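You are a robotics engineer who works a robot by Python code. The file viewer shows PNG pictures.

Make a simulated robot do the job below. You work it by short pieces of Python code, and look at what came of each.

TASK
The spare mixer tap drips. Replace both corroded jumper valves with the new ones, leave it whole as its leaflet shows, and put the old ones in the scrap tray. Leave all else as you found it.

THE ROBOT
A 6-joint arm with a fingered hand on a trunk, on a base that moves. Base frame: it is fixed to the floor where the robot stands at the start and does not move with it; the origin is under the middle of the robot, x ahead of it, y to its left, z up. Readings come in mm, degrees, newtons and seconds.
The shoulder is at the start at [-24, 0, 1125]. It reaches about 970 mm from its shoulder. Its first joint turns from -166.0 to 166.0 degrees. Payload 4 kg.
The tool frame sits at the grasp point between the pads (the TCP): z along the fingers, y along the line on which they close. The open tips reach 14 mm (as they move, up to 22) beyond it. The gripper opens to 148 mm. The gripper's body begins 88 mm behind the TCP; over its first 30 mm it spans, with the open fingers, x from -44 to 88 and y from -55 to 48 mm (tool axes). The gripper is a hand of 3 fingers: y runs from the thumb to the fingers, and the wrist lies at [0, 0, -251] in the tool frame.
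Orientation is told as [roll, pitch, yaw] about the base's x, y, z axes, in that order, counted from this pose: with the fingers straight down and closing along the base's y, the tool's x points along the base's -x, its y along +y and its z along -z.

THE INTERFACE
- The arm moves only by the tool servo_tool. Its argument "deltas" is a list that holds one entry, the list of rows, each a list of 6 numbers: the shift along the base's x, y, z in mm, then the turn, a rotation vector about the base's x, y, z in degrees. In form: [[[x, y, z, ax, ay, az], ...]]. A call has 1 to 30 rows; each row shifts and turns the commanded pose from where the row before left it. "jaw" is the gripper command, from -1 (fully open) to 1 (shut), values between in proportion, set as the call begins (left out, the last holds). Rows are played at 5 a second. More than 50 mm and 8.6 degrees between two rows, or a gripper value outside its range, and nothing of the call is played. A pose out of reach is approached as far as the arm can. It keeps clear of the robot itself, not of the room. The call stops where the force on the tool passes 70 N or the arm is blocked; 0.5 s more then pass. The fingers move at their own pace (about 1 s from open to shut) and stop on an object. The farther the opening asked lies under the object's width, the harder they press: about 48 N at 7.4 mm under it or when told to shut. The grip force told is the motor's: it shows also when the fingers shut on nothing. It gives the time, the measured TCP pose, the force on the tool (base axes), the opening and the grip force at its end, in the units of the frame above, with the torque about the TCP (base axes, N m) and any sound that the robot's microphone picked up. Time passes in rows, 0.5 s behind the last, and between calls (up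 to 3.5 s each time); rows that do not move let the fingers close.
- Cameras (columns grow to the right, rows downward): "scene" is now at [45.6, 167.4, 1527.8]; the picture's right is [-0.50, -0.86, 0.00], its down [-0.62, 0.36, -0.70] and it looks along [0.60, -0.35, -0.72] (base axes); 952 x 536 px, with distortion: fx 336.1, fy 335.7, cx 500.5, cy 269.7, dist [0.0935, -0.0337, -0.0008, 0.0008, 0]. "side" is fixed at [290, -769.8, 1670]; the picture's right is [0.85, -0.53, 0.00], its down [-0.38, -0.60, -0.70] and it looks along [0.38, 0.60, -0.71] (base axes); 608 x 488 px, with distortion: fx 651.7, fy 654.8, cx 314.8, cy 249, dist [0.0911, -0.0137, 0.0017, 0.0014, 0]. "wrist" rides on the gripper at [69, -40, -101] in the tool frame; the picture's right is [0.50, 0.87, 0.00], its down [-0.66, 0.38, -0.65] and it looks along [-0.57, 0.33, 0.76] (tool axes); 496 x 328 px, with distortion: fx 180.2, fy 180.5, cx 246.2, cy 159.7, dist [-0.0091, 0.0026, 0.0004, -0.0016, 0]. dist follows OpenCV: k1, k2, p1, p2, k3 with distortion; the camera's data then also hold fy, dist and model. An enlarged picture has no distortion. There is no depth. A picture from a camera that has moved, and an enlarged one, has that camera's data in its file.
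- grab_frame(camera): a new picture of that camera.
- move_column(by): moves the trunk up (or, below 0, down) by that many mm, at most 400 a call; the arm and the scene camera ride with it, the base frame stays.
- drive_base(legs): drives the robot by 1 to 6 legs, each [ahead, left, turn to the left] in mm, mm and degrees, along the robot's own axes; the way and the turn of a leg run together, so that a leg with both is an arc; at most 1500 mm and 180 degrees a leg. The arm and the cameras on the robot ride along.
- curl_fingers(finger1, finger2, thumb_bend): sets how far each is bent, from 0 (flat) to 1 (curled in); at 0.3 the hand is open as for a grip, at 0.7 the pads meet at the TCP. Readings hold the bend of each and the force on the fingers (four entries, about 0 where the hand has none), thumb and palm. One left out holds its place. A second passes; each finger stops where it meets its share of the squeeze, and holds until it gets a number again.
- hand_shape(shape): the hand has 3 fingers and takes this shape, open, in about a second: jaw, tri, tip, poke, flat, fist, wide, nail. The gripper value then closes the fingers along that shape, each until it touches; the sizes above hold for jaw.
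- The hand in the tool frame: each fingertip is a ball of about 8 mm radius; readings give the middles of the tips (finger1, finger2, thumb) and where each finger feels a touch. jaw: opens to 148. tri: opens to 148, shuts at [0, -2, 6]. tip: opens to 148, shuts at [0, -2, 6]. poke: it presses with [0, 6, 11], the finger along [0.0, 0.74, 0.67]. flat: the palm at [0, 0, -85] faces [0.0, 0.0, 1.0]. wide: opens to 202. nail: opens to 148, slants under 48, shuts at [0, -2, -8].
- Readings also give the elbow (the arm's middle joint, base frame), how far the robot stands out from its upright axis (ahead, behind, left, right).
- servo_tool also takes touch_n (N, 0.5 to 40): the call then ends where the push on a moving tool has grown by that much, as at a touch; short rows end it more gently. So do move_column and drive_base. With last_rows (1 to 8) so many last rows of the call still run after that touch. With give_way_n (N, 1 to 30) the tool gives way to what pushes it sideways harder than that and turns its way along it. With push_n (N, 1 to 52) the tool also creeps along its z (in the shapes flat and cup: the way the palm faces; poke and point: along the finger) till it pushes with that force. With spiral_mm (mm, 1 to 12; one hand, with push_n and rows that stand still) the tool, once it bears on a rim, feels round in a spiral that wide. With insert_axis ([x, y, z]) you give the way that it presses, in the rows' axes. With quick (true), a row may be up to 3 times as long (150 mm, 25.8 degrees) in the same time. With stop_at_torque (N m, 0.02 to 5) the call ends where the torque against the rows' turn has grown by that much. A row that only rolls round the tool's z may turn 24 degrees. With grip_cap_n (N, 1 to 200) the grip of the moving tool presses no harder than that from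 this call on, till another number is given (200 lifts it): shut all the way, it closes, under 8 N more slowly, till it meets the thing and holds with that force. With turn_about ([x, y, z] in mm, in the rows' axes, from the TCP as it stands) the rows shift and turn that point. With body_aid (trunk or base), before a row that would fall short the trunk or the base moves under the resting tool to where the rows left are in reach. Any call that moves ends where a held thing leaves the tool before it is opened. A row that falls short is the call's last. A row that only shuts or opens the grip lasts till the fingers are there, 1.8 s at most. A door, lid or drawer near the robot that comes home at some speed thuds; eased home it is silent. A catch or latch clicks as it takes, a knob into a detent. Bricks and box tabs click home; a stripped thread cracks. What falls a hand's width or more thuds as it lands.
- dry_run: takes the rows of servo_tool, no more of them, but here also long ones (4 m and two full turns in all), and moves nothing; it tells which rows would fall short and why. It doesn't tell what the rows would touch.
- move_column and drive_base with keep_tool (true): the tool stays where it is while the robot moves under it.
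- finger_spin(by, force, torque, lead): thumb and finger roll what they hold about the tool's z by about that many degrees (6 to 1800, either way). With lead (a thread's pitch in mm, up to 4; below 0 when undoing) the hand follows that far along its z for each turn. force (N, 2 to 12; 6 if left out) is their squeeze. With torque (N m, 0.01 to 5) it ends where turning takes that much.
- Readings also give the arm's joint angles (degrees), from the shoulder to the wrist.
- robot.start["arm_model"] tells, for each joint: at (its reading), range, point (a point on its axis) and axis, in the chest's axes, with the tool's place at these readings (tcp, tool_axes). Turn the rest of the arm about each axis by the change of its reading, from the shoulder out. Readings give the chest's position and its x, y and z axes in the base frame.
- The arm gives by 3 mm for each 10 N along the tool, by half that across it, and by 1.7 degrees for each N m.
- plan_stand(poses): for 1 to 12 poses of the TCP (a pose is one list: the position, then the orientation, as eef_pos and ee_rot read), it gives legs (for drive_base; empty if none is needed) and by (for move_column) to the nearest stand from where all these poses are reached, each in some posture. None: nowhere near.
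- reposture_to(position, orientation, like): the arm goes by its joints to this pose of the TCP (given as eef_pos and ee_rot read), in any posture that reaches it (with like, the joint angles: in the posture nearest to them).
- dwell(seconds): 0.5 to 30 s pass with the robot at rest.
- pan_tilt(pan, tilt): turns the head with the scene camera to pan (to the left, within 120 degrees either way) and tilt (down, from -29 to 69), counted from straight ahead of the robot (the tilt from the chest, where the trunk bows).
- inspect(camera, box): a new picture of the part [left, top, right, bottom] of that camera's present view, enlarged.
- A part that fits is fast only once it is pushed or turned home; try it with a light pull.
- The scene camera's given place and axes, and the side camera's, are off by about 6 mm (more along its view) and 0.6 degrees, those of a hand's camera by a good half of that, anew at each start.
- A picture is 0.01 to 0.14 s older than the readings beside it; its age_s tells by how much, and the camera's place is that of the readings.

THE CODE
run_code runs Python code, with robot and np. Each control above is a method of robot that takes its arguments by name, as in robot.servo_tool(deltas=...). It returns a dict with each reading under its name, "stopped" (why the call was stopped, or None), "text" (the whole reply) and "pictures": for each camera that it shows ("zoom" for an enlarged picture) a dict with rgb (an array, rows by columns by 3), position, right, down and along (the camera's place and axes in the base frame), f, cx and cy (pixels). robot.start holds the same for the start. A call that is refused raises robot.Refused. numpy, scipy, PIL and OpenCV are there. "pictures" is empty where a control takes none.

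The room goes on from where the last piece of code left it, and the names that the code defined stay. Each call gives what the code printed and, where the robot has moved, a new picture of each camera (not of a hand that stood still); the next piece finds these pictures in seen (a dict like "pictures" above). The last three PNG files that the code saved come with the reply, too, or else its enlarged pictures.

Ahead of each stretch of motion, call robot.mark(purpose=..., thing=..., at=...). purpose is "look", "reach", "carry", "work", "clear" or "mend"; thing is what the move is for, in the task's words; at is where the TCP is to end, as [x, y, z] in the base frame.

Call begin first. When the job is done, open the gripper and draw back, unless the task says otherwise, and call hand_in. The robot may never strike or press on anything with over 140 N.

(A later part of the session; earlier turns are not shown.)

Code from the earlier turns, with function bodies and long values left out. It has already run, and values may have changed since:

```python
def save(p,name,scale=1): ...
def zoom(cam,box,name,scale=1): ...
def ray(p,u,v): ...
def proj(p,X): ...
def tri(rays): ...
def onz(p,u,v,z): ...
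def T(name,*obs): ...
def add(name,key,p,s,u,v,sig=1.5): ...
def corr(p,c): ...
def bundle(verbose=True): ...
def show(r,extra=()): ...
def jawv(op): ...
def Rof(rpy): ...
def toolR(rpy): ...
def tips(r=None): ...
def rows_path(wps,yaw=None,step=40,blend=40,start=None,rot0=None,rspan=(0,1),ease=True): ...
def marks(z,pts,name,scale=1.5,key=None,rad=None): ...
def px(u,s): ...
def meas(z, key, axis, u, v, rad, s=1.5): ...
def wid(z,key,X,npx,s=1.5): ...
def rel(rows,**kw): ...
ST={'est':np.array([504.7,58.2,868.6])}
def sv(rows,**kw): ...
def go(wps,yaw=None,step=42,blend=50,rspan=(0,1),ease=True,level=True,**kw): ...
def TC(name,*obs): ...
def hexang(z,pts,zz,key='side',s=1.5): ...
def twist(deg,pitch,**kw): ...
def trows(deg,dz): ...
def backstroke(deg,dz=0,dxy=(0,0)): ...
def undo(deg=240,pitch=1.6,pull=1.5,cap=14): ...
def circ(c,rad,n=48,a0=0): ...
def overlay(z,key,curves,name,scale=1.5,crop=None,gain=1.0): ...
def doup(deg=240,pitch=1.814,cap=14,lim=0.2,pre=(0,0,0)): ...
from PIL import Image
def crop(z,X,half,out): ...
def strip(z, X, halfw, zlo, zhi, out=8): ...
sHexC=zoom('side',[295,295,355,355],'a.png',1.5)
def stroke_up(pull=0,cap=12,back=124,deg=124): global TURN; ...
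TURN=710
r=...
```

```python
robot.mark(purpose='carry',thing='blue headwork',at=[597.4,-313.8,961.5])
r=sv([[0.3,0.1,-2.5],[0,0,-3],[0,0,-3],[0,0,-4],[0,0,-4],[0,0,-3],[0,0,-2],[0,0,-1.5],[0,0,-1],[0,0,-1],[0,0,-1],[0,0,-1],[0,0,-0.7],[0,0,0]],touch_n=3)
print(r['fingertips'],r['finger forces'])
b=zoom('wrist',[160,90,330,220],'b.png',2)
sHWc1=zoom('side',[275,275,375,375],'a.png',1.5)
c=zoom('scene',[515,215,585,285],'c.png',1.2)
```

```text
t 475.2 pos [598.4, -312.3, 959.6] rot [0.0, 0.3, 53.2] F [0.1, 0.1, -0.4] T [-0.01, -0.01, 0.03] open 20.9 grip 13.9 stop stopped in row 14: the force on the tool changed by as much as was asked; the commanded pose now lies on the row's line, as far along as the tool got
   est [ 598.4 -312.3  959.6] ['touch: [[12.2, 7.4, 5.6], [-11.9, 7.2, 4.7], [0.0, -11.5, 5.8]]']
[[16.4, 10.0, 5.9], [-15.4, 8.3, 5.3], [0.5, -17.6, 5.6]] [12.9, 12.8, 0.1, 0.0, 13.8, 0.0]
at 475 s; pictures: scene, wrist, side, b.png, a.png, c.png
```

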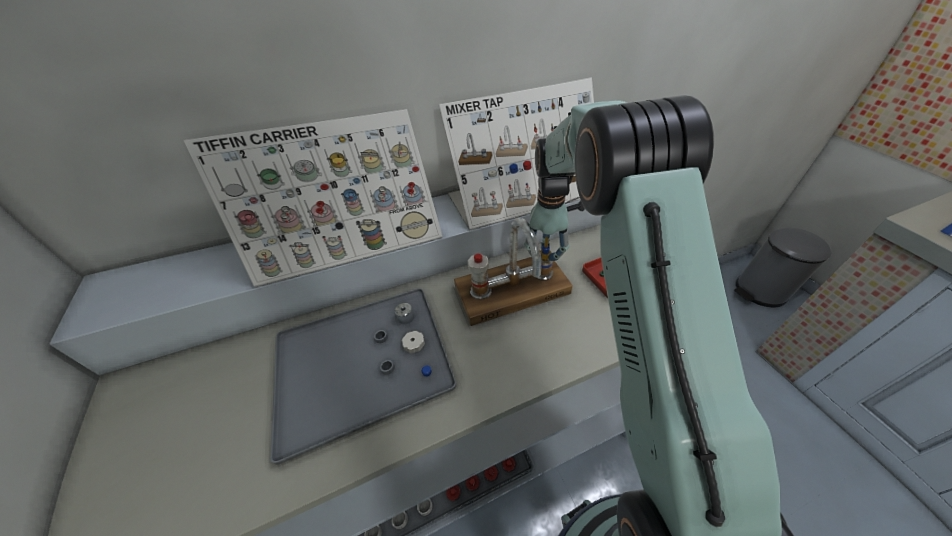

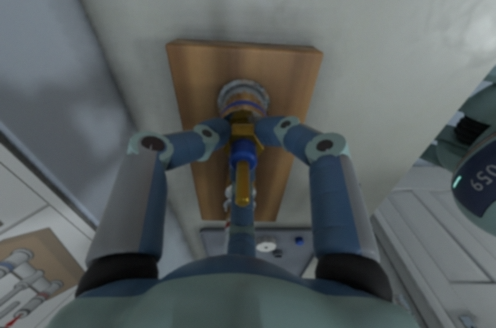

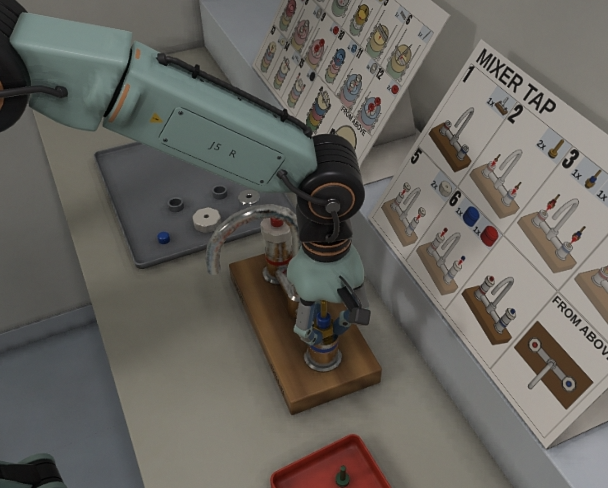

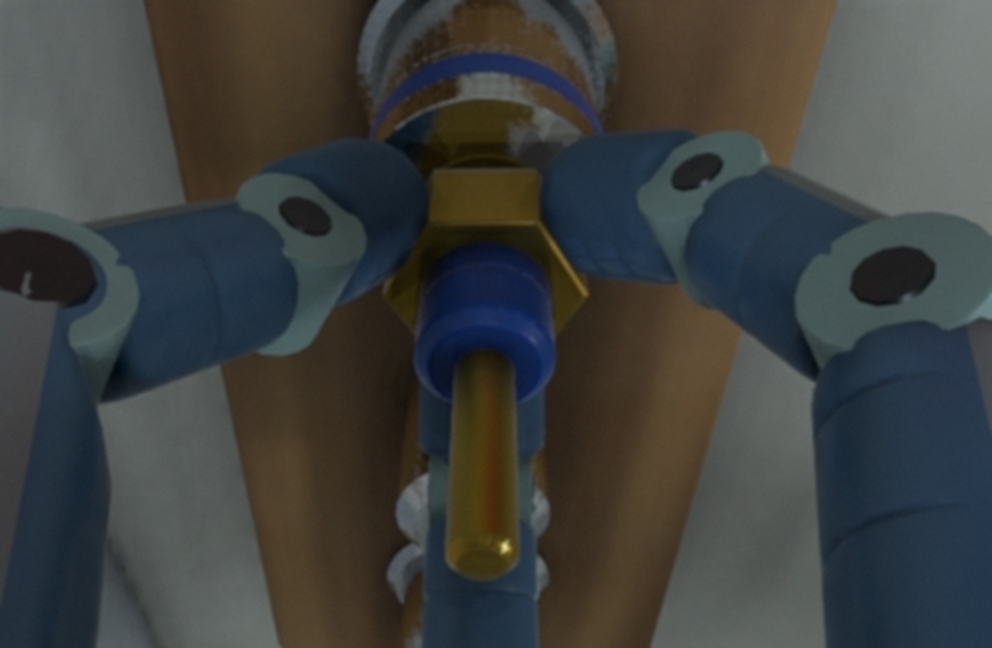

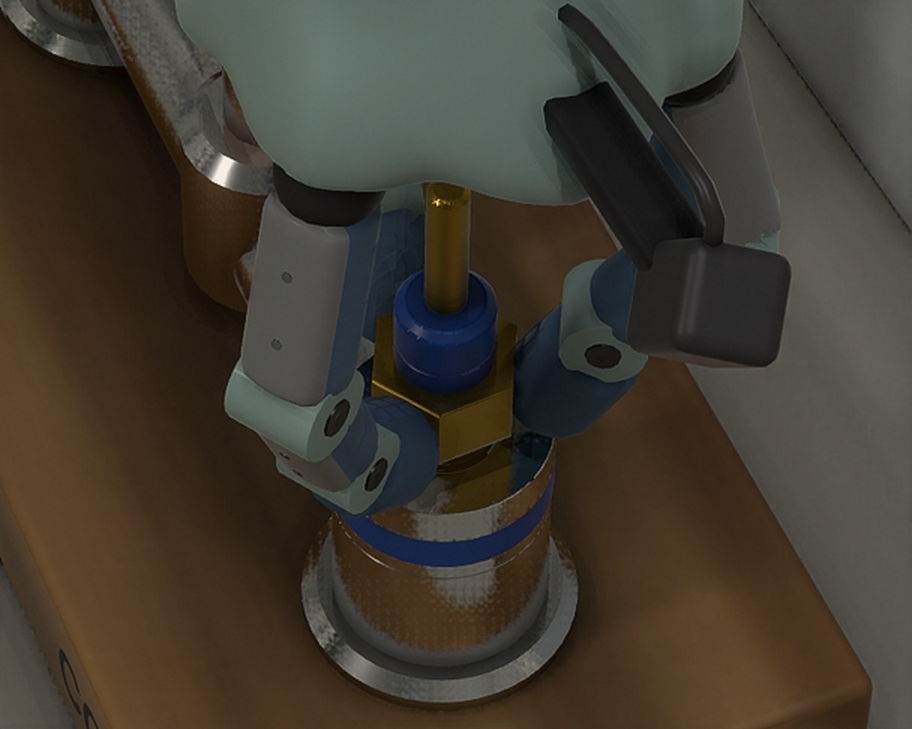

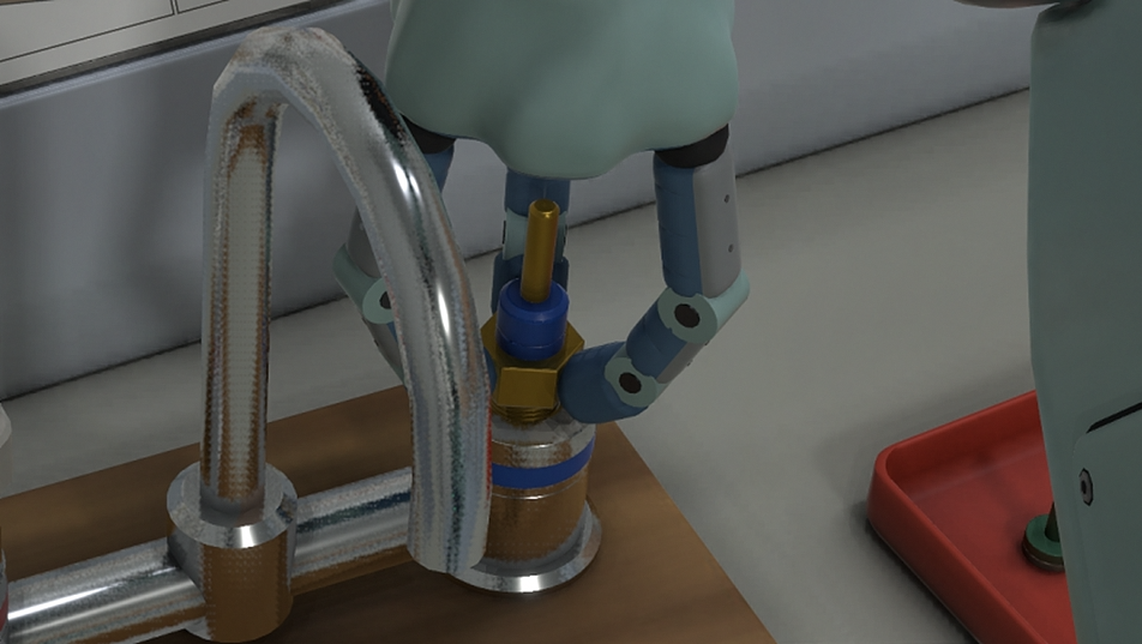

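```python
ST['est']=np.array([597.6,-313.4,959.8])
def stroke_dn(back=124,deg=124,cap=12,lim=0.22,dxy=(0,0),dz=0,pre=(0,0,0)):
    global TURN
    if back:
        r=backstroke(back,dz=dz,dxy=dxy)
        if r['stopped']: return r
    rows=np.r_[[[*pre,0,0,0]],trows(-deg,-(deg-2)/360*1.814)]
    r=sv(rows,jaw=1,grip_cap_n=cap,stop_at_torque=lim); TURN+=deg-2
    print(TURN,r['fingertips'],r['finger forces'],r['joint angles'][-1]); return r
TURN=0
robot.mark(purpose='work',thing='blue headwork',at=[597.2,-313.7,955])
r=stroke_dn(back=0,pre=(0,0,-0.6),cap=14)
s1=zoom('side',[295,295,355,355],'tmp.png',1)
if not r['stopped']:
    r=stroke_dn(dxy=(-0.5,-0.2),dz=1.2)
s2=zoom('side',[295,295,355,355],'tmp.png',1)
AX=[597,-314]
ims=[strip(z,AX,22,905,1015) for z in (sHexC,sHWc1,s1,s2)]
Image.fromarray(np.clip(np.hstack(ims)*1.6,0,255).astype('uint8')).save('a.png')
b=zoom('wrist',[160,90,330,220],'b.png',2)
```

```text
t 477.4 pos [595.8, -313.1, 961.3] rot [-0.3, 0.1, -71.4] F [-3.1, -1.2, 3.3] T [0.05, 0.09, 0.04] open 20.5 grip 14.4 stop None
   est [ 597.1 -313.3  959.4] ['touch: [[12.2, 6.1, 6.1], [-10.8, 6.8, 4.8], [-0.5, -12.8, 6.6]]']
122 [[16.5, 9.4, 6.6], [-15.2, 9.3, 5.2], [0.1, -18.3, 5.8]] [13.3, 12.6, 0.0, 0.0, 16.0, 0.0] -45.1
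t 480.5 pos [596.8, -314.2, 960.2] rot [0.1, 0.3, 53.3] F [0.2, -0.3, -0.1] T [0.02, -0.03, -0.01] open 35.5 grip 0.1 stop None
   est [ 596.6 -313.7  960.5] []
t 483.1 pos [596.5, -313.2, 959.1] rot [-0.4, 0.4, -70.9] F [-3.5, 0.6, 0.3] T [0.01, 0.03, 0.05] open 20.2 grip 12.0 stop None
   est [ 596.6 -313.6  959.6] ['touch: [[11.4, 6.1, 5.7], [-10.1, 7.0, 6.5], [-0.4, -12.1, 5.9]]']
244 [[16.7, 9.6, 6.4], [-16.7, 9.8, 5.9], [0.5, -17.5, 6.2]] [10.8, 9.7, 0.1, 0.0, 12.3, 0.1] -45.6
at 483 s; pictures: scene, wrist, side, tmp.png, a.png, b.png
```

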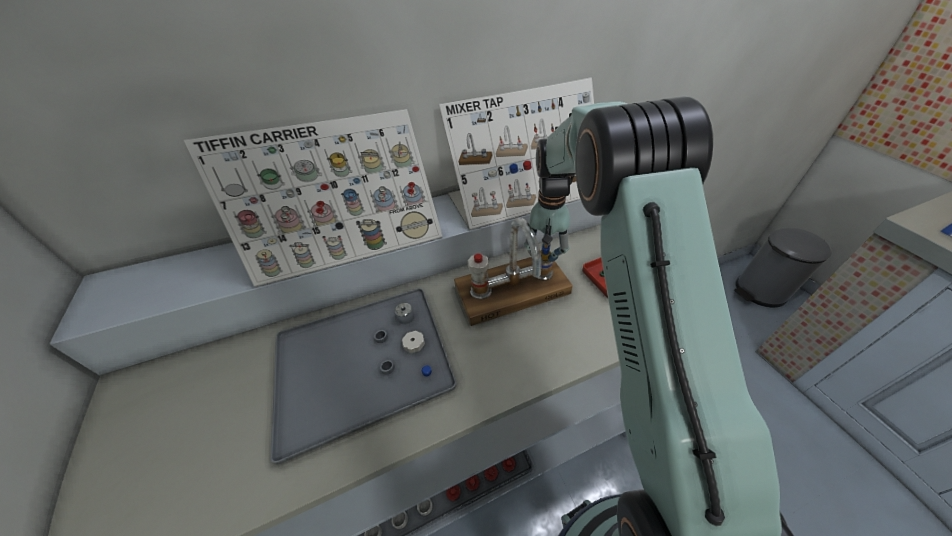

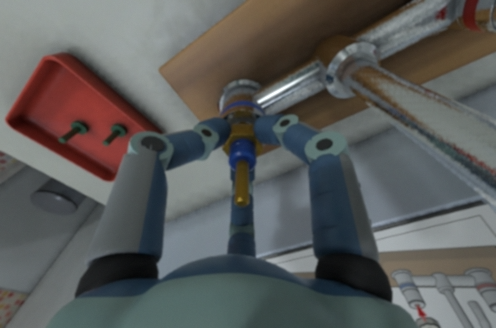

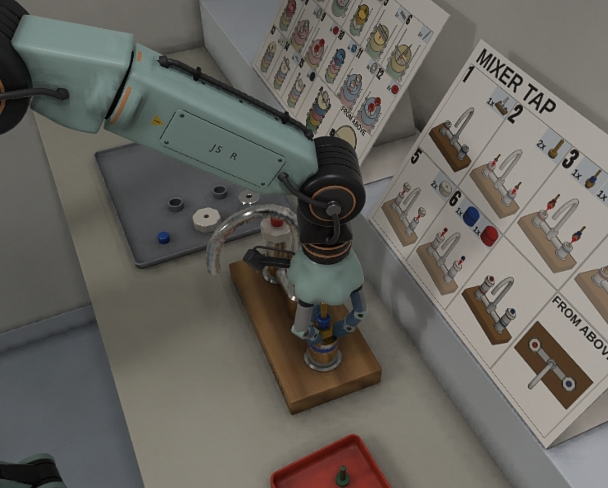

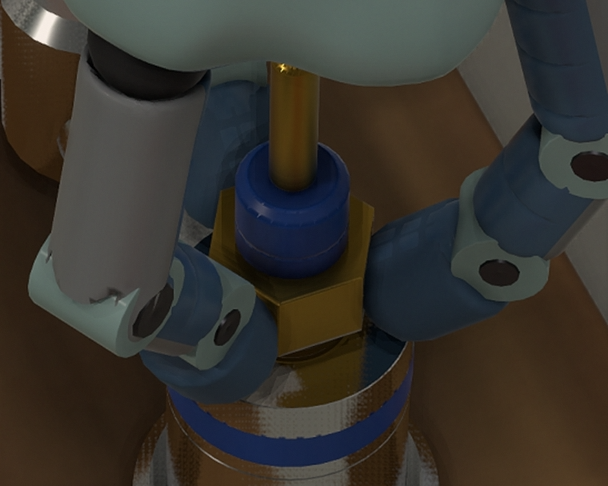

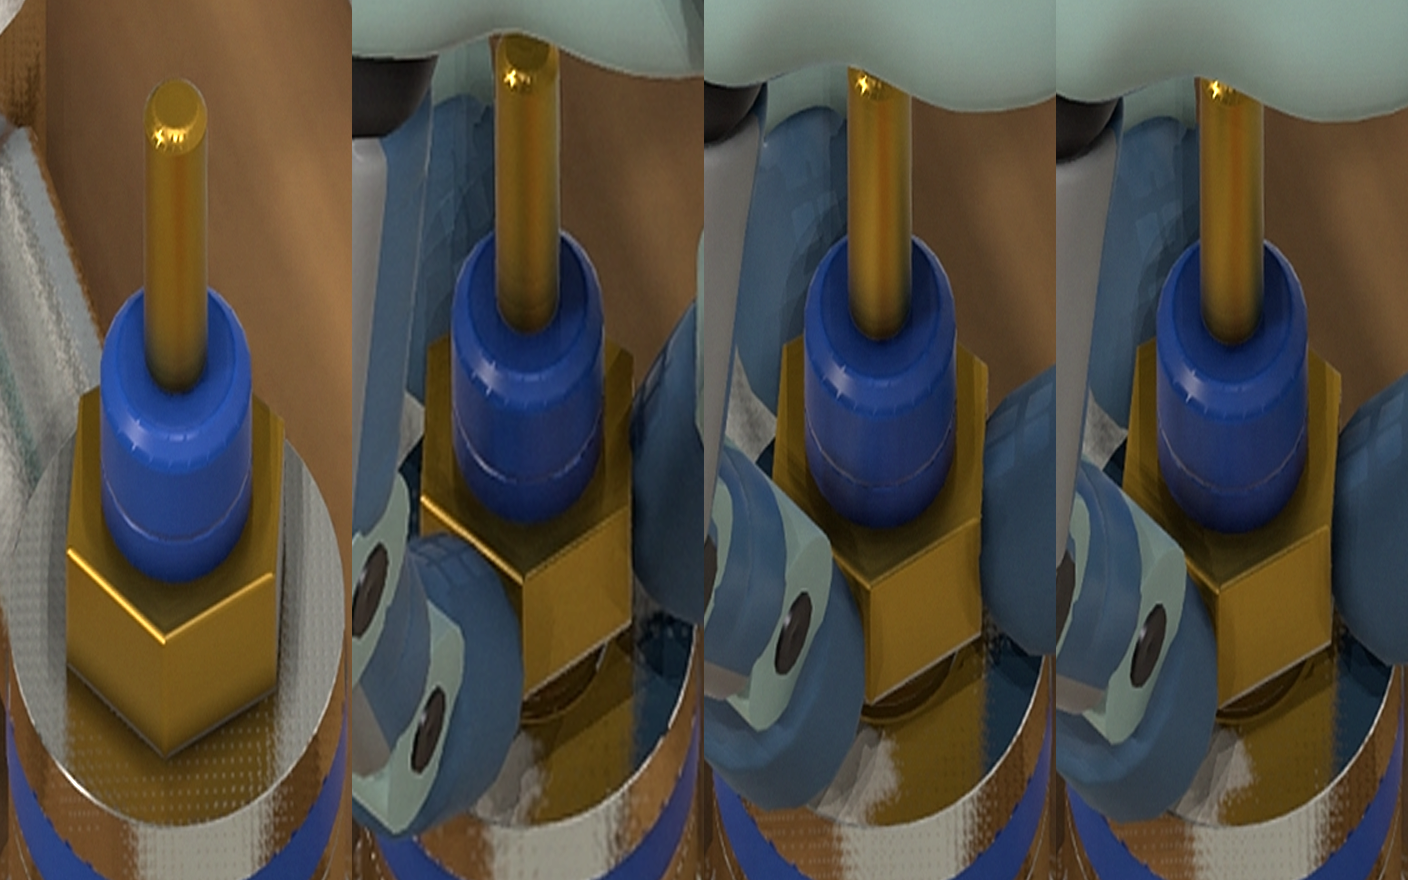

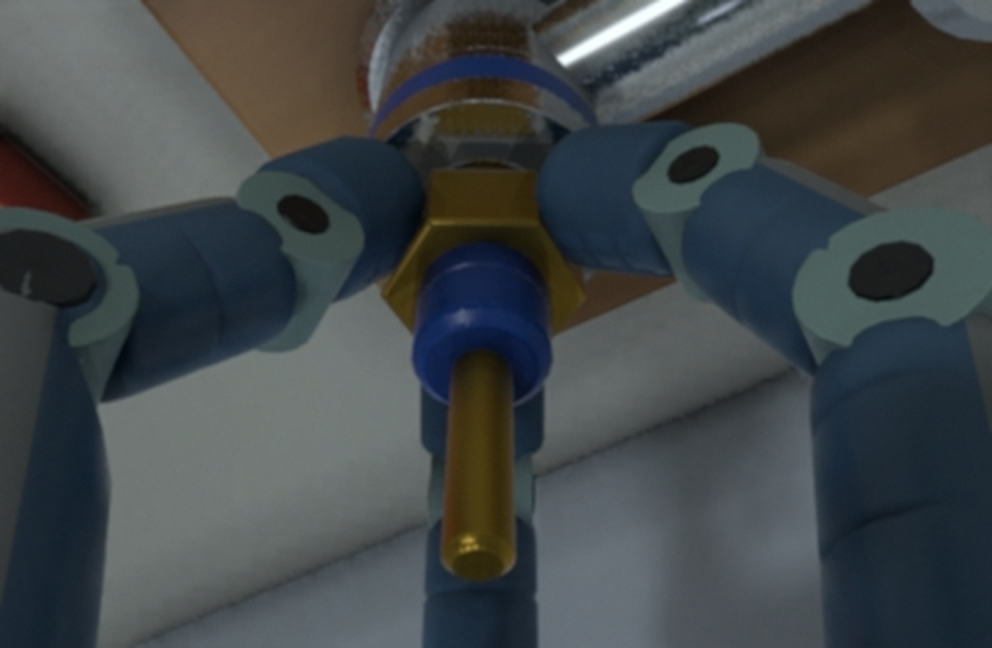

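```python
for i in range(8):
    r=stroke_dn(dxy=(-0.6,0.2) if i==0 else (0,0),dz=1.8 if i==0 else 0,back=123.6 if i==0 else 123.5,deg=123.5)
    if r['stopped'] or np.hypot(*r['ft_force'][:2])>4.8 or abs(r['ft_force'][2])>6: print('check'); break
s3=zoom('side',[295,295,355,355],'tmp.png',1)
ims=[strip(z,AX,22,905,1015) for z in (sHexC,s2,s3)]
Image.fromarray(np.clip(np.hstack(ims)*1.6,0,255).astype('uint8')).save('a.png')
b=zoom('wrist',[160,90,330,220],'b.png',2)
```

```text
t 485.7 pos [596.6, -314.1, 960.0] rot [0.0, 0.4, 52.9] F [0.1, 0.3, -0.6] T [-0.01, -0.02, -0.01] open 35.5 grip 0.1 stop None
   est [ 596.2 -313.6  961. ] []
t 488.2 pos [596.4, -314.0, 958.5] rot [0.0, 0.1, -71.0] F [-2.6, 0.4, -0.3] T [0.04, 0.04, 0.03] open 20.1 grip 11.5 stop None
   est [ 596.2 -313.7  959.8] ['touch: [[12.0, 5.4, 5.8], [-10.5, 7.1, 4.8], [-0.1, -13.3, 6.2]]']
365.5 [[15.8, 9.8, 6.2], [-16.6, 9.3, 4.7], [0.0, -17.9, 5.9]] [11.7, 10.1, 0.0, 0.0, 12.9, 0.1] -45.5
t 490.9 pos [596.6, -314.3, 958.9] rot [0.0, 0.3, 52.9] F [-0.4, 1.0, 0.2] T [0.03, 0.0, -0.02] open 35.4 grip 0.0 stop None
   est [ 596.3 -313.9  959.5] []
t 494.1 pos [596.7, -313.8, 958.1] rot [-0.1, 0.4, -70.8] F [-1.5, 2.9, 0.2] T [0.03, 0.0, 0.02] open 20.8 grip 11.6 stop None
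   est [ 596.5 -313.9  958.7] ['touch: [[12.3, 5.6, 6.2], [-11.0, 7.1, 5.1], [-0.2, -12.4, 5.6]]']
487.0 [[16.4, 9.8, 5.9], [-16.3, 8.9, 6.3], [-0.2, -18.3, 5.7]] [11.2, 10.5, 0.0, 0.0, 11.7, 0.1] -46.1
t 497.5 pos [596.1, -314.9, 959.5] rot [-0.3, 0.3, 52.5] F [0.0, 0.2, 0.4] T [-0.03, -0.01, 0.02] open 34.4 grip 0.0 stop None
   est [ 596.3 -314.2  958.9] []
t 500.1 pos [596.1, -313.6, 958.0] rot [-0.3, 0.4, -70.6] F [-1.8, 0.7, 0.3] T [0.03, 0.02, 0.0] open 20.7 grip 12.0 stop None
   est [ 596.3 -314.   958.2] ['touch: [[11.8, 6.2, 5.7], [-10.4, 6.2, 5.5], [0.5, -13.0, 5.6]]']
608.5 [[15.4, 8.7, 5.9], [-16.1, 8.6, 5.8], [0.2, -17.6, 5.6]] [11.2, 10.1, 0.0, 0.1, 11.6, 0.0] -45.9
t 502.8 pos [595.9, -312.2, 959.2] rot [0.0, 0.4, 52.9] F [-0.3, -1.4, 0.3] T [0.01, 0.01, -0.01] open 35.4 grip 0.0 stop None
   est [ 596.2 -313.5  958.5] []
t 506.0 pos [597.2, -312.6, 957.9] rot [-0.1, 0.4, -70.7] F [0.7, 3.0, 0.4] T [0.0, -0.01, 0.02] open 21.0 grip 11.9 stop None
   est [ 596.5 -313.2  957.9] ['touch: [[10.6, 6.4, 5.9], [-10.7, 6.7, 6.4], [-0.2, -13.4, 5.6]]']
730.0 [[16.7, 8.4, 6.1], [-15.6, 8.9, 6.6], [0.8, -18.3, 6.4]] [11.8, 10.2, 0.0, 0.1, 10.6, 0.0] -46.2
t 509.0 pos [596.6, -314.1, 959.1] rot [0.1, 0.4, 52.6] F [0.2, 0.5, 0.1] T [-0.02, 0.01, -0.01] open 35.7 grip 0.1 stop None
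   est [ 596.5 -313.5  958.3] []
t 511.4 pos [596.3, -313.8, 957.5] rot [-0.2, 0.4, -70.8] F [-2.0, 3.7, -0.3] T [0.0, 0.0, 0.01] open 22.8 grip 11.9 stop None
   est [ 596.4 -313.6  957.6] ['touch: [[12.3, 5.4, 6.9], [-11.3, 7.2, 5.4], [0.5, -13.1, 5.0]]']
851.5 [[15.9, 8.2, 6.0], [-16.0, 11.0, 5.0], [-0.5, -18.1, 5.0]] [10.5, 10.5, 0.1, 0.0, 10.7, 0.1] -45.8
t 514.0 pos [597.5, -314.2, 958.5] rot [0.1, 0.5, 52.9] F [0.0, -0.8, 0.1] T [0.03, 0.0, -0.01] open 36.4 grip 0.1 stop None
   est [ 596.8 -313.8  957.9] []
t 516.9 pos [596.4, -314.2, 956.2] rot [-0.1, 0.3, -70.9] F [0.0, 0.2, -0.4] T [0.01, 0.03, 0.01] open 23.7 grip 8.1 stop None
   est [ 596.7 -313.9  956.9] ['touch: [[12.1, 5.8, 5.2], [-10.9, 7.4, 6.1], [-0.4, -13.7, 4.8]]']
973.0 [[15.3, 8.4, 4.9], [-16.9, 9.4, 6.0], [0.7, -19.1, 5.2]] [6.7, 7.3, 0.0, 0.0, 6.7, 0.0] -45.9
t 519.6 pos [596.7, -314.7, 956.7] rot [-0.2, 0.3, 52.9] F [0.0, -0.2, -0.1] T [0.03, 0.03, 0.03] open 36.1 grip 0.0 stop None
   est [ 596.7 -314.1  956.9] []
t 522.1 pos [596.9, -313.9, 956.3] rot [-0.1, 0.2, -70.9] F [1.4, 1.4, 0.2] T [0.01, -0.03, 0.03] open 23.5 grip 8.2 stop None
   est [ 596.7 -314.1  956.3] ['touch: [[12.1, 6.1, 5.0], [-11.6, 7.3, 5.5], [0.5, -12.7, 4.9]]']
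1094.5 [[15.4, 9.1, 5.3], [-16.5, 9.0, 6.2], [0.1, -19.1, 5.3]] [7.5, 7.9, 0.1, 0.0, 7.4, 0.0] -45.7
t 524.8 pos [596.7, -314.4, 956.7] rot [-0.3, 0.1, 52.8] F [-0.3, 0.0, -0.3] T [0.0, -0.01, 0.01] open 36.1 grip 0.0 stop None
   est [ 596.7 -314.2  956.4] []
t 527.3 pos [597.4, -314.3, 955.9] rot [-0.1, 0.1, -70.9] F [-2.7, 1.3, 0.1] T [0.02, 0.02, 0.0] open 21.8 grip 12.1 stop None
   est [ 596.9 -314.2  955.8] ['touch: [[11.2, 5.8, 5.5], [-10.6, 7.0, 6.3], [0.0, -12.5, 6.0]]']
1216.0 [[16.7, 9.3, 5.5], [-16.0, 9.7, 6.0], [0.0, -17.6, 6.5]] [10.1, 10.3, 0.1, 0.0, 12.1, 0.1] -45.8
at 527 s; pictures: scene, wrist, side, tmp.png, a.png, b.png
```

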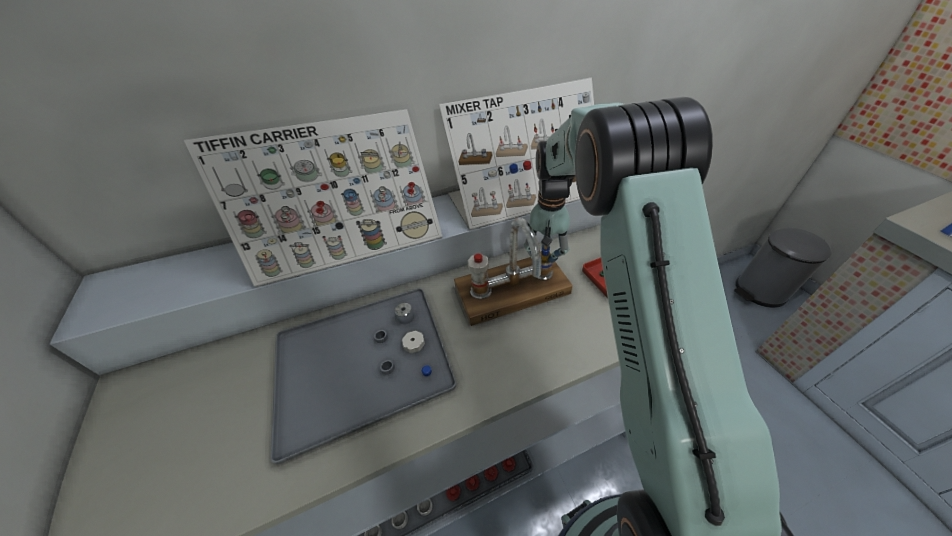

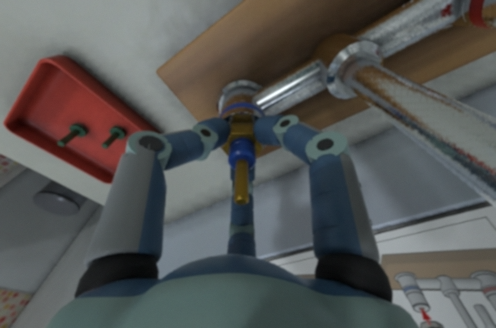

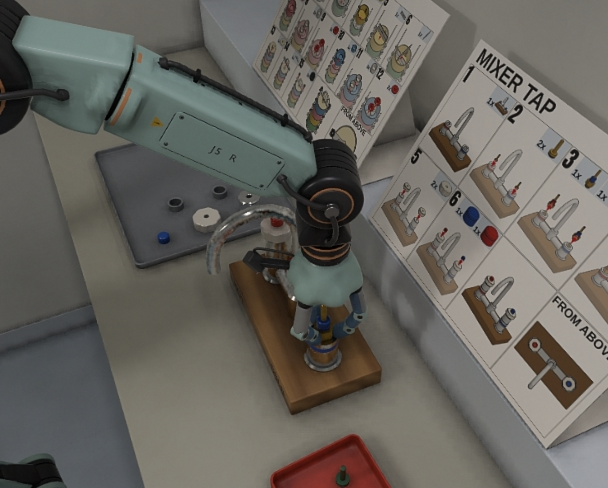

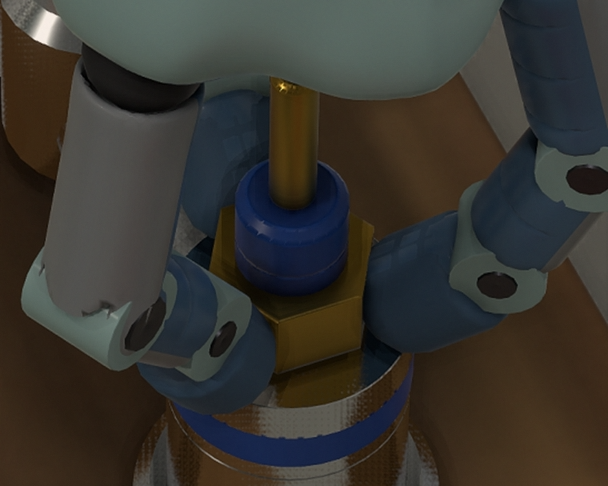

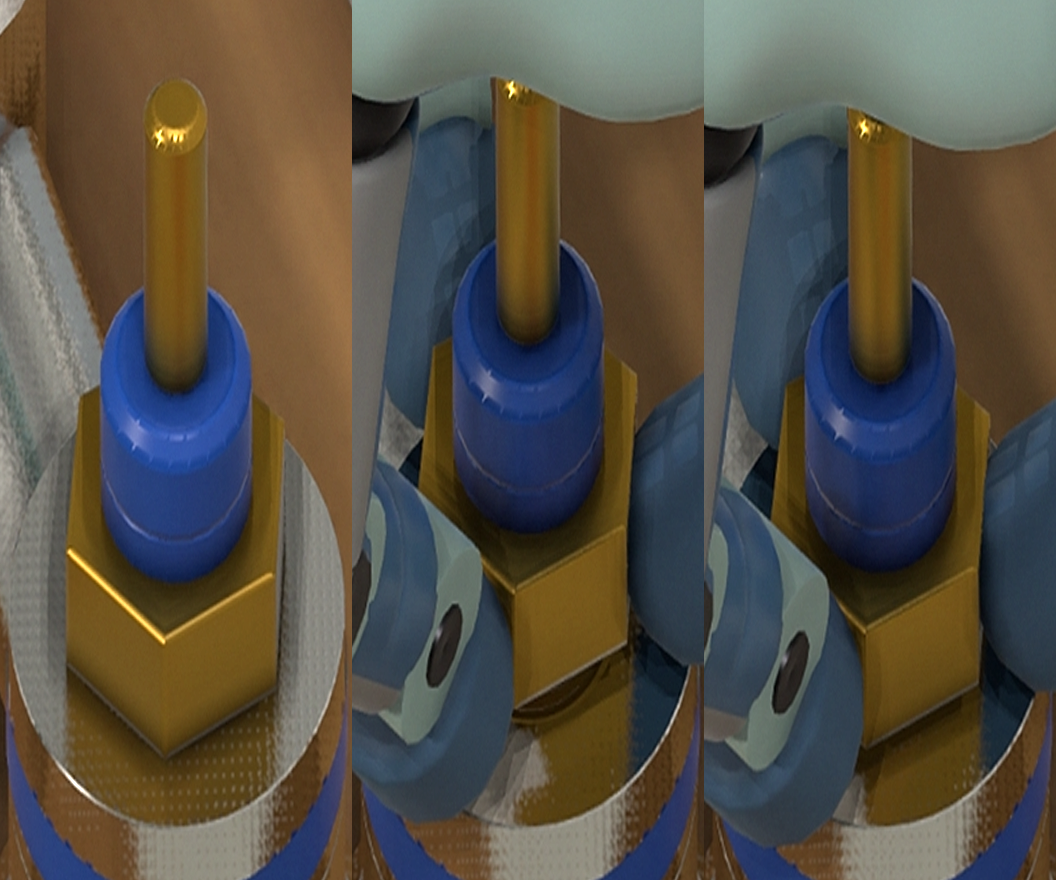

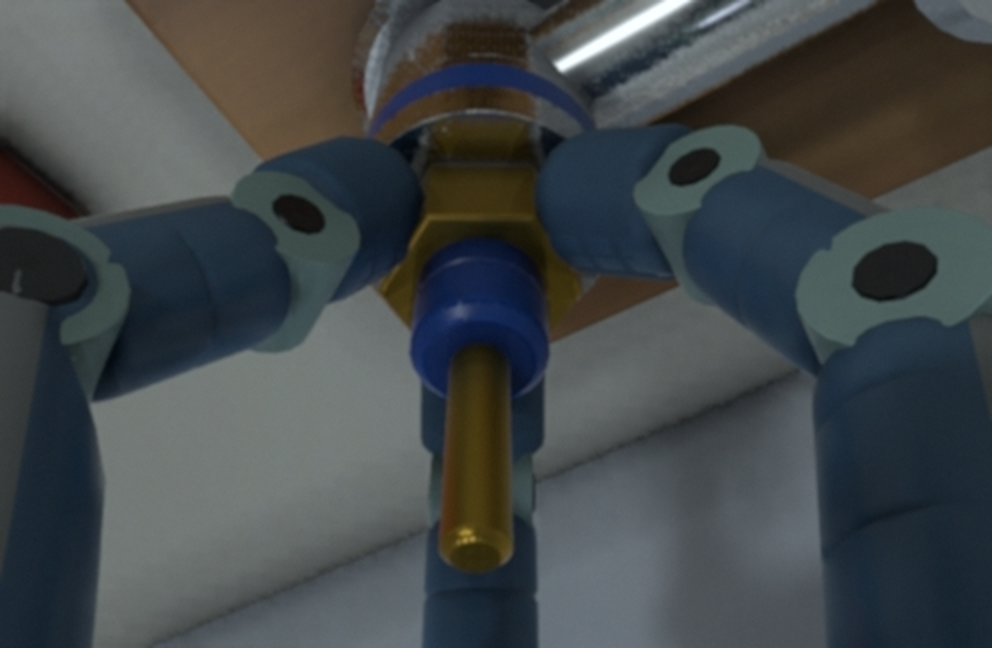

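```python
r=stroke_dn(dz=0.8,back=123.5,deg=123.5)
s4=zoom('side',[295,295,355,355],'tmp.png',1)
print(r['ft_torque'])
ims=[strip(z,AX,22,905,1015) for z in (sHexC,s3,s4)]
Image.fromarray(np.clip(np.hstack(ims)*1.6,0,255).astype('uint8')).save('a.png')
b=zoom('wrist',[160,90,330,220],'b.png',2)
```

```text
t 530.0 pos [597.0, -314.0, 956.5] rot [-0.2, 0.0, 52.8] F [-0.9, 0.2, 0.4] T [-0.02, 0.04, 0.02] open 36.4 grip 0.0 stop None
   est [ 596.9 -314.1  956.6] []
t 532.4 pos [597.0, -314.5, 955.4] rot [-0.2, 0.0, -70.7] F [-1.2, 0.4, 0.3] T [-0.01, 0.0, 0.02] open 22.3 grip 7.9 stop None
   est [ 597.  -314.3  955.8] ['touch: [[11.9, 6.1, 5.2], [-10.6, 7.2, 6.1], [-0.5, -13.0, 5.6]]']
1337.5 [[16.9, 8.4, 4.7], [-15.9, 9.9, 5.7], [0.5, -18.1, 6.0]] [7.4, 8.1, 0.0, 0.1, 8.7, 0.1] -45.7
[-0.01, 0.0, 0.02]
at 532 s; pictures: scene, wrist, side, tmp.png, a.png, b.png
```

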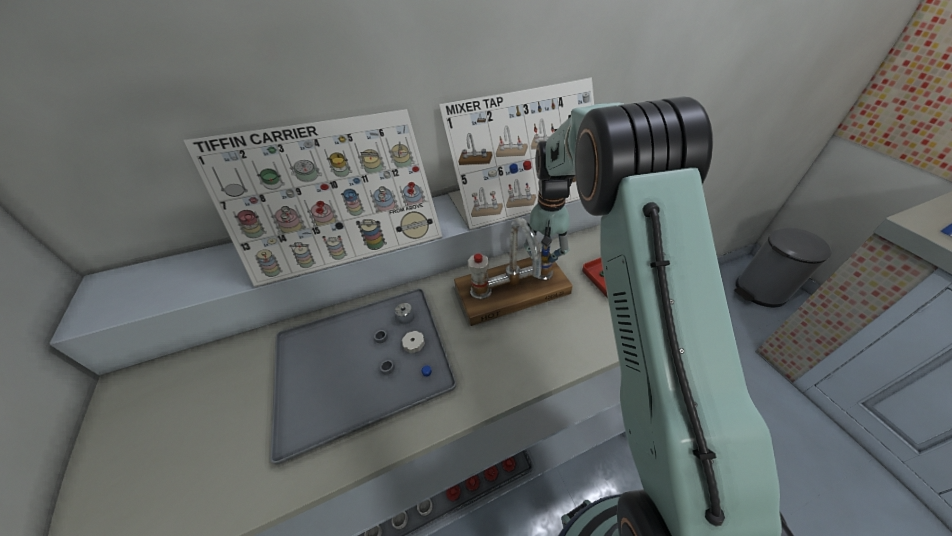

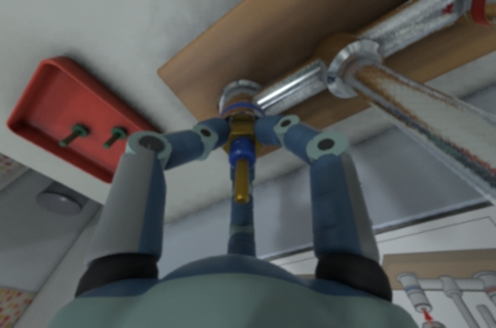

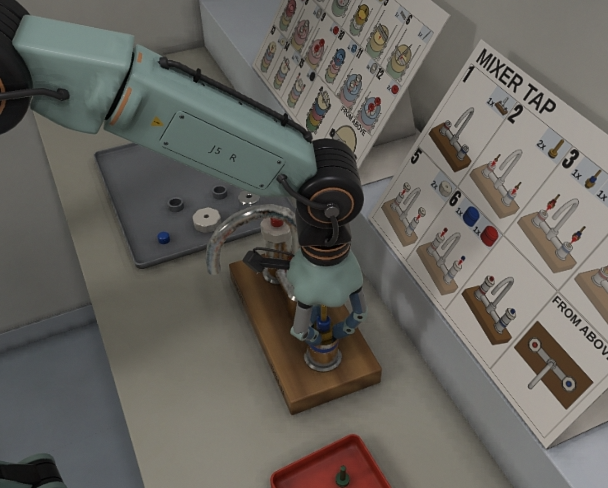

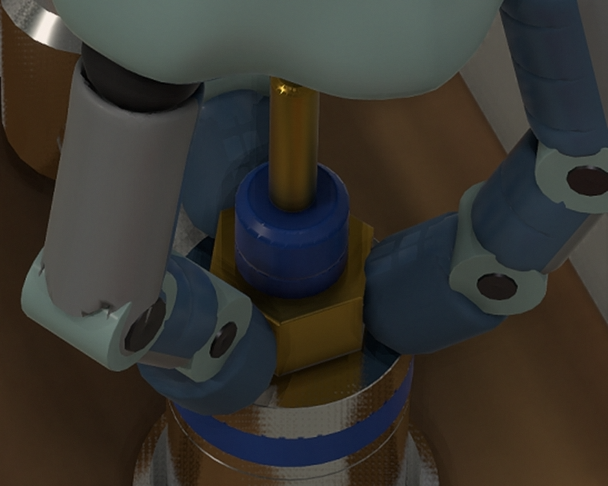

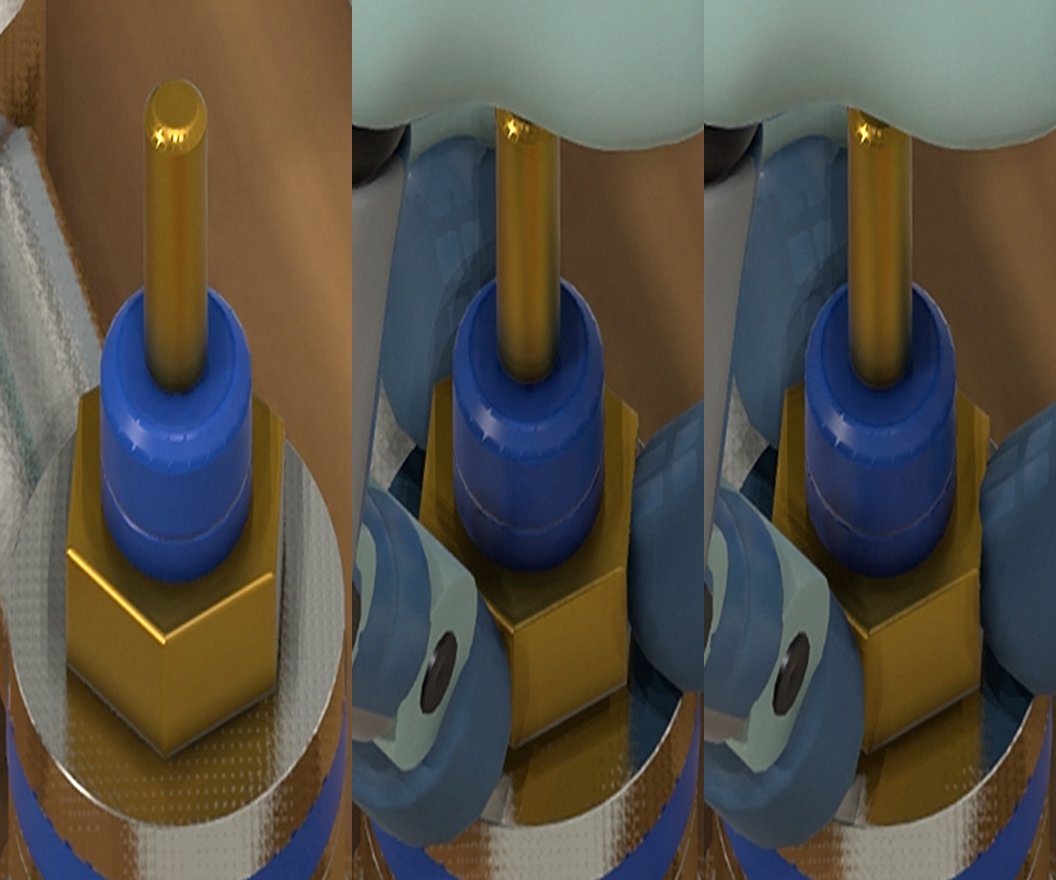

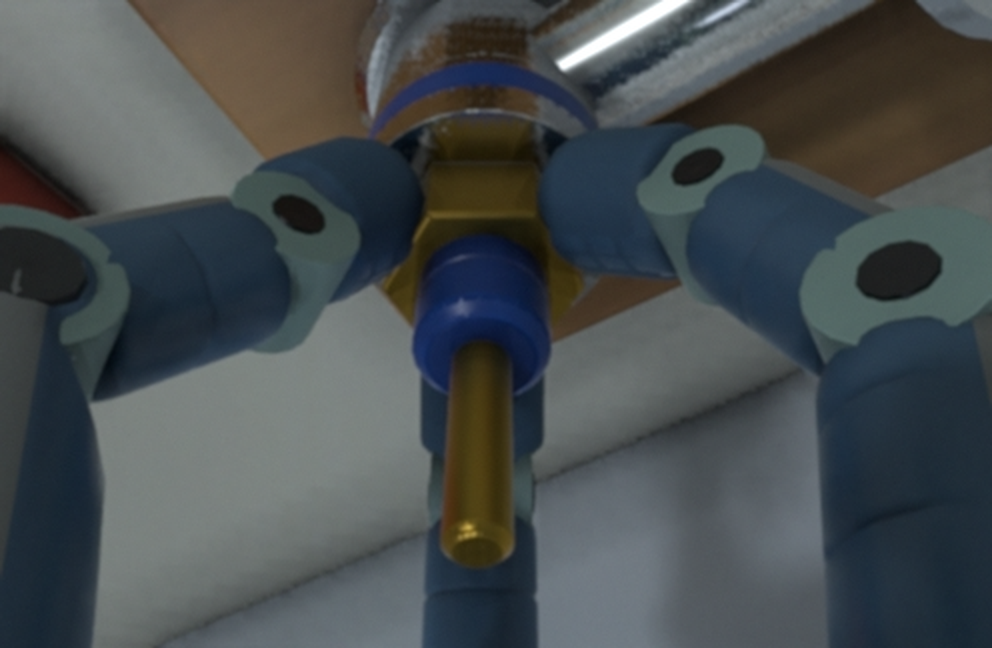

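```python
robot.mark(purpose='work',thing='blue headwork',at=[597,-314.2,955.6])
r=backstroke(121,dz=0.5,dxy=(-0.2,0.2))
ang=np.array([0,-8,-15,-15,-12,-10])
rows=np.zeros((len(ang),6)); rows[:,5]=ang; rows[:,2]=ang/360*1.814
r=sv(rows,jaw=1,grip_cap_n=20,stop_at_torque=0.25)
print(r['fingertips'],r['finger forces'],r['joint angles'][-1])
s5=zoom('side',[295,295,355,355],'a.png',1.5)
b=zoom('wrist',[160,90,330,220],'b.png',2)
```

```text
t 535.1 pos [597.1, -313.2, 957.1] rot [0.2, 0.4, 50.6] F [-0.4, 0.0, 1.0] T [-0.01, -0.03, 0.0] open 36.8 grip 0.0 stop None
   est [ 596.9 -313.8  956.5] []
t 537.2 pos [596.5, -314.1, 956.4] rot [-0.2, 0.2, -9.6] F [-0.4, 0.4, 0.1] T [0.01, 0.01, 0.06] open 22.3 grip 13.8 stop None
   est [ 596.8 -313.9  956.3] ['touch: [[11.1, 6.0, 5.3], [-11.0, 7.8, 6.5], [0.0, -12.5, 4.7]]']
[[16.0, 8.5, 4.9], [-15.6, 9.5, 5.9], [0.3, -18.2, 4.8]] [12.8, 12.8, 0.0, 0.0, 13.1, 0.0] -106.7
at 537 s; pictures: scene, wrist, side, a.png, b.png
```

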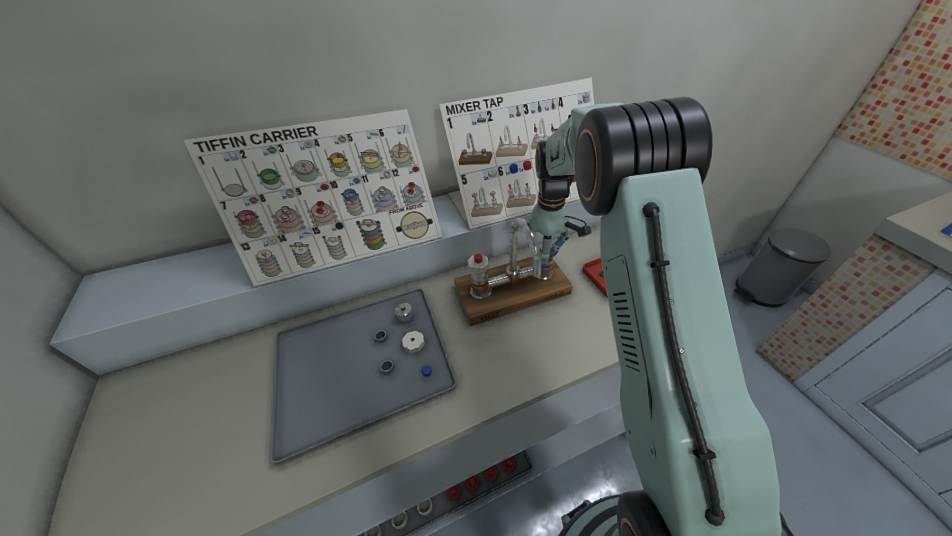

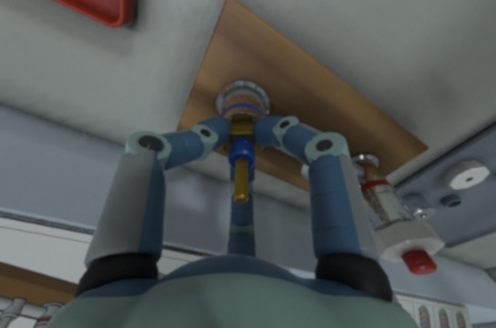

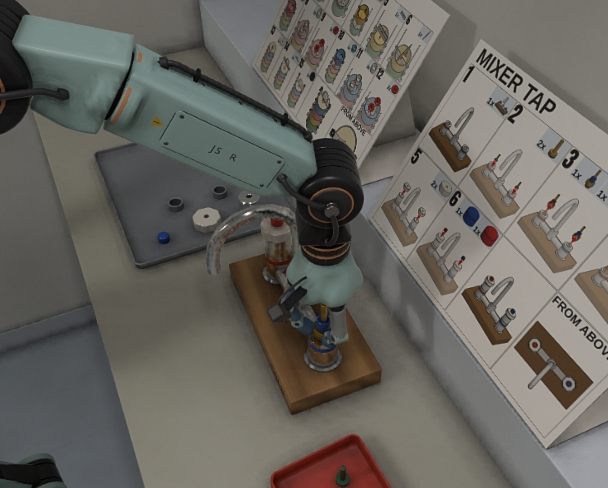

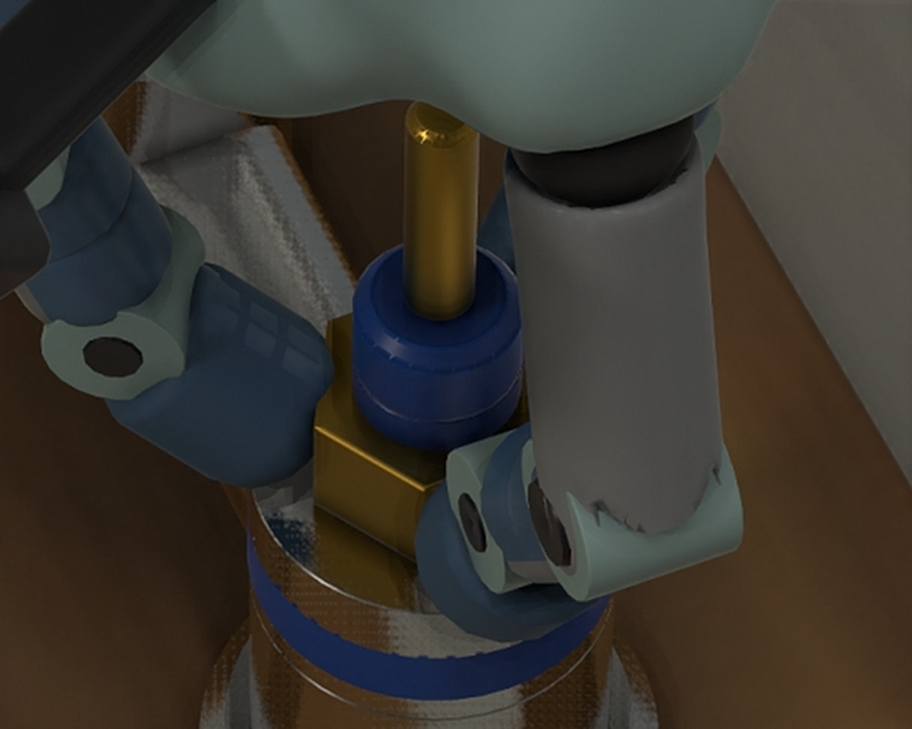

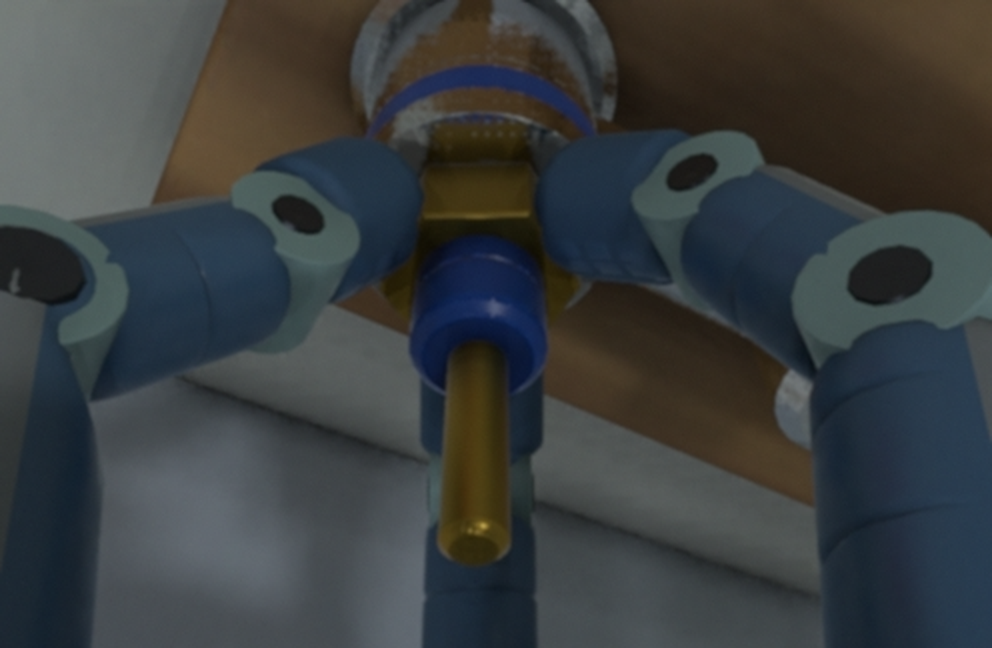

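```python
ang=np.array([0,0,0,0,-3,-4,-4,-4,-4,-4,-4,-4,-4,-4,-4,-3,-3,-3,-3,-3,-3,0,0])
rows=np.zeros((len(ang),6)); rows[:,5]=ang; rows[:,2]=ang/360*1.814
r=sv(rows,jaw=1,grip_cap_n=27,stop_at_torque=0.33)
print(r['fingertips'],r['finger forces'],r['joint angles'][-1])
s6=zoom('side',[295,295,355,355],'a.png',1.5)
b=zoom('wrist',[160,90,330,220],'b.png',2)
```

```text
t 544.1 pos [596.9, -314.0, 956.1] rot [-0.2, 0.5, -70.0] F [-0.6, 1.3, -0.5] T [-0.04, 0.01, 0.3] open 21.8 grip 27.4 stop None
   est [ 596.8 -313.9  956. ] ['mean force: [-0.67, 1.07, -0.05]', 'touch: [[11.8, 5.3, 4.9], [-11.0, 6.1, 4.4], [0.9, -13.9, 5.2]]']
[[15.8, 7.9, 5.3], [-15.2, 8.7, 5.2], [0.3, -18.2, 4.8]] [24.4, 25.0, 0.1, 0.0, 26.4, 0.0] -46.7
at 544 s; pictures: scene, wrist, side, a.png, b.png
```

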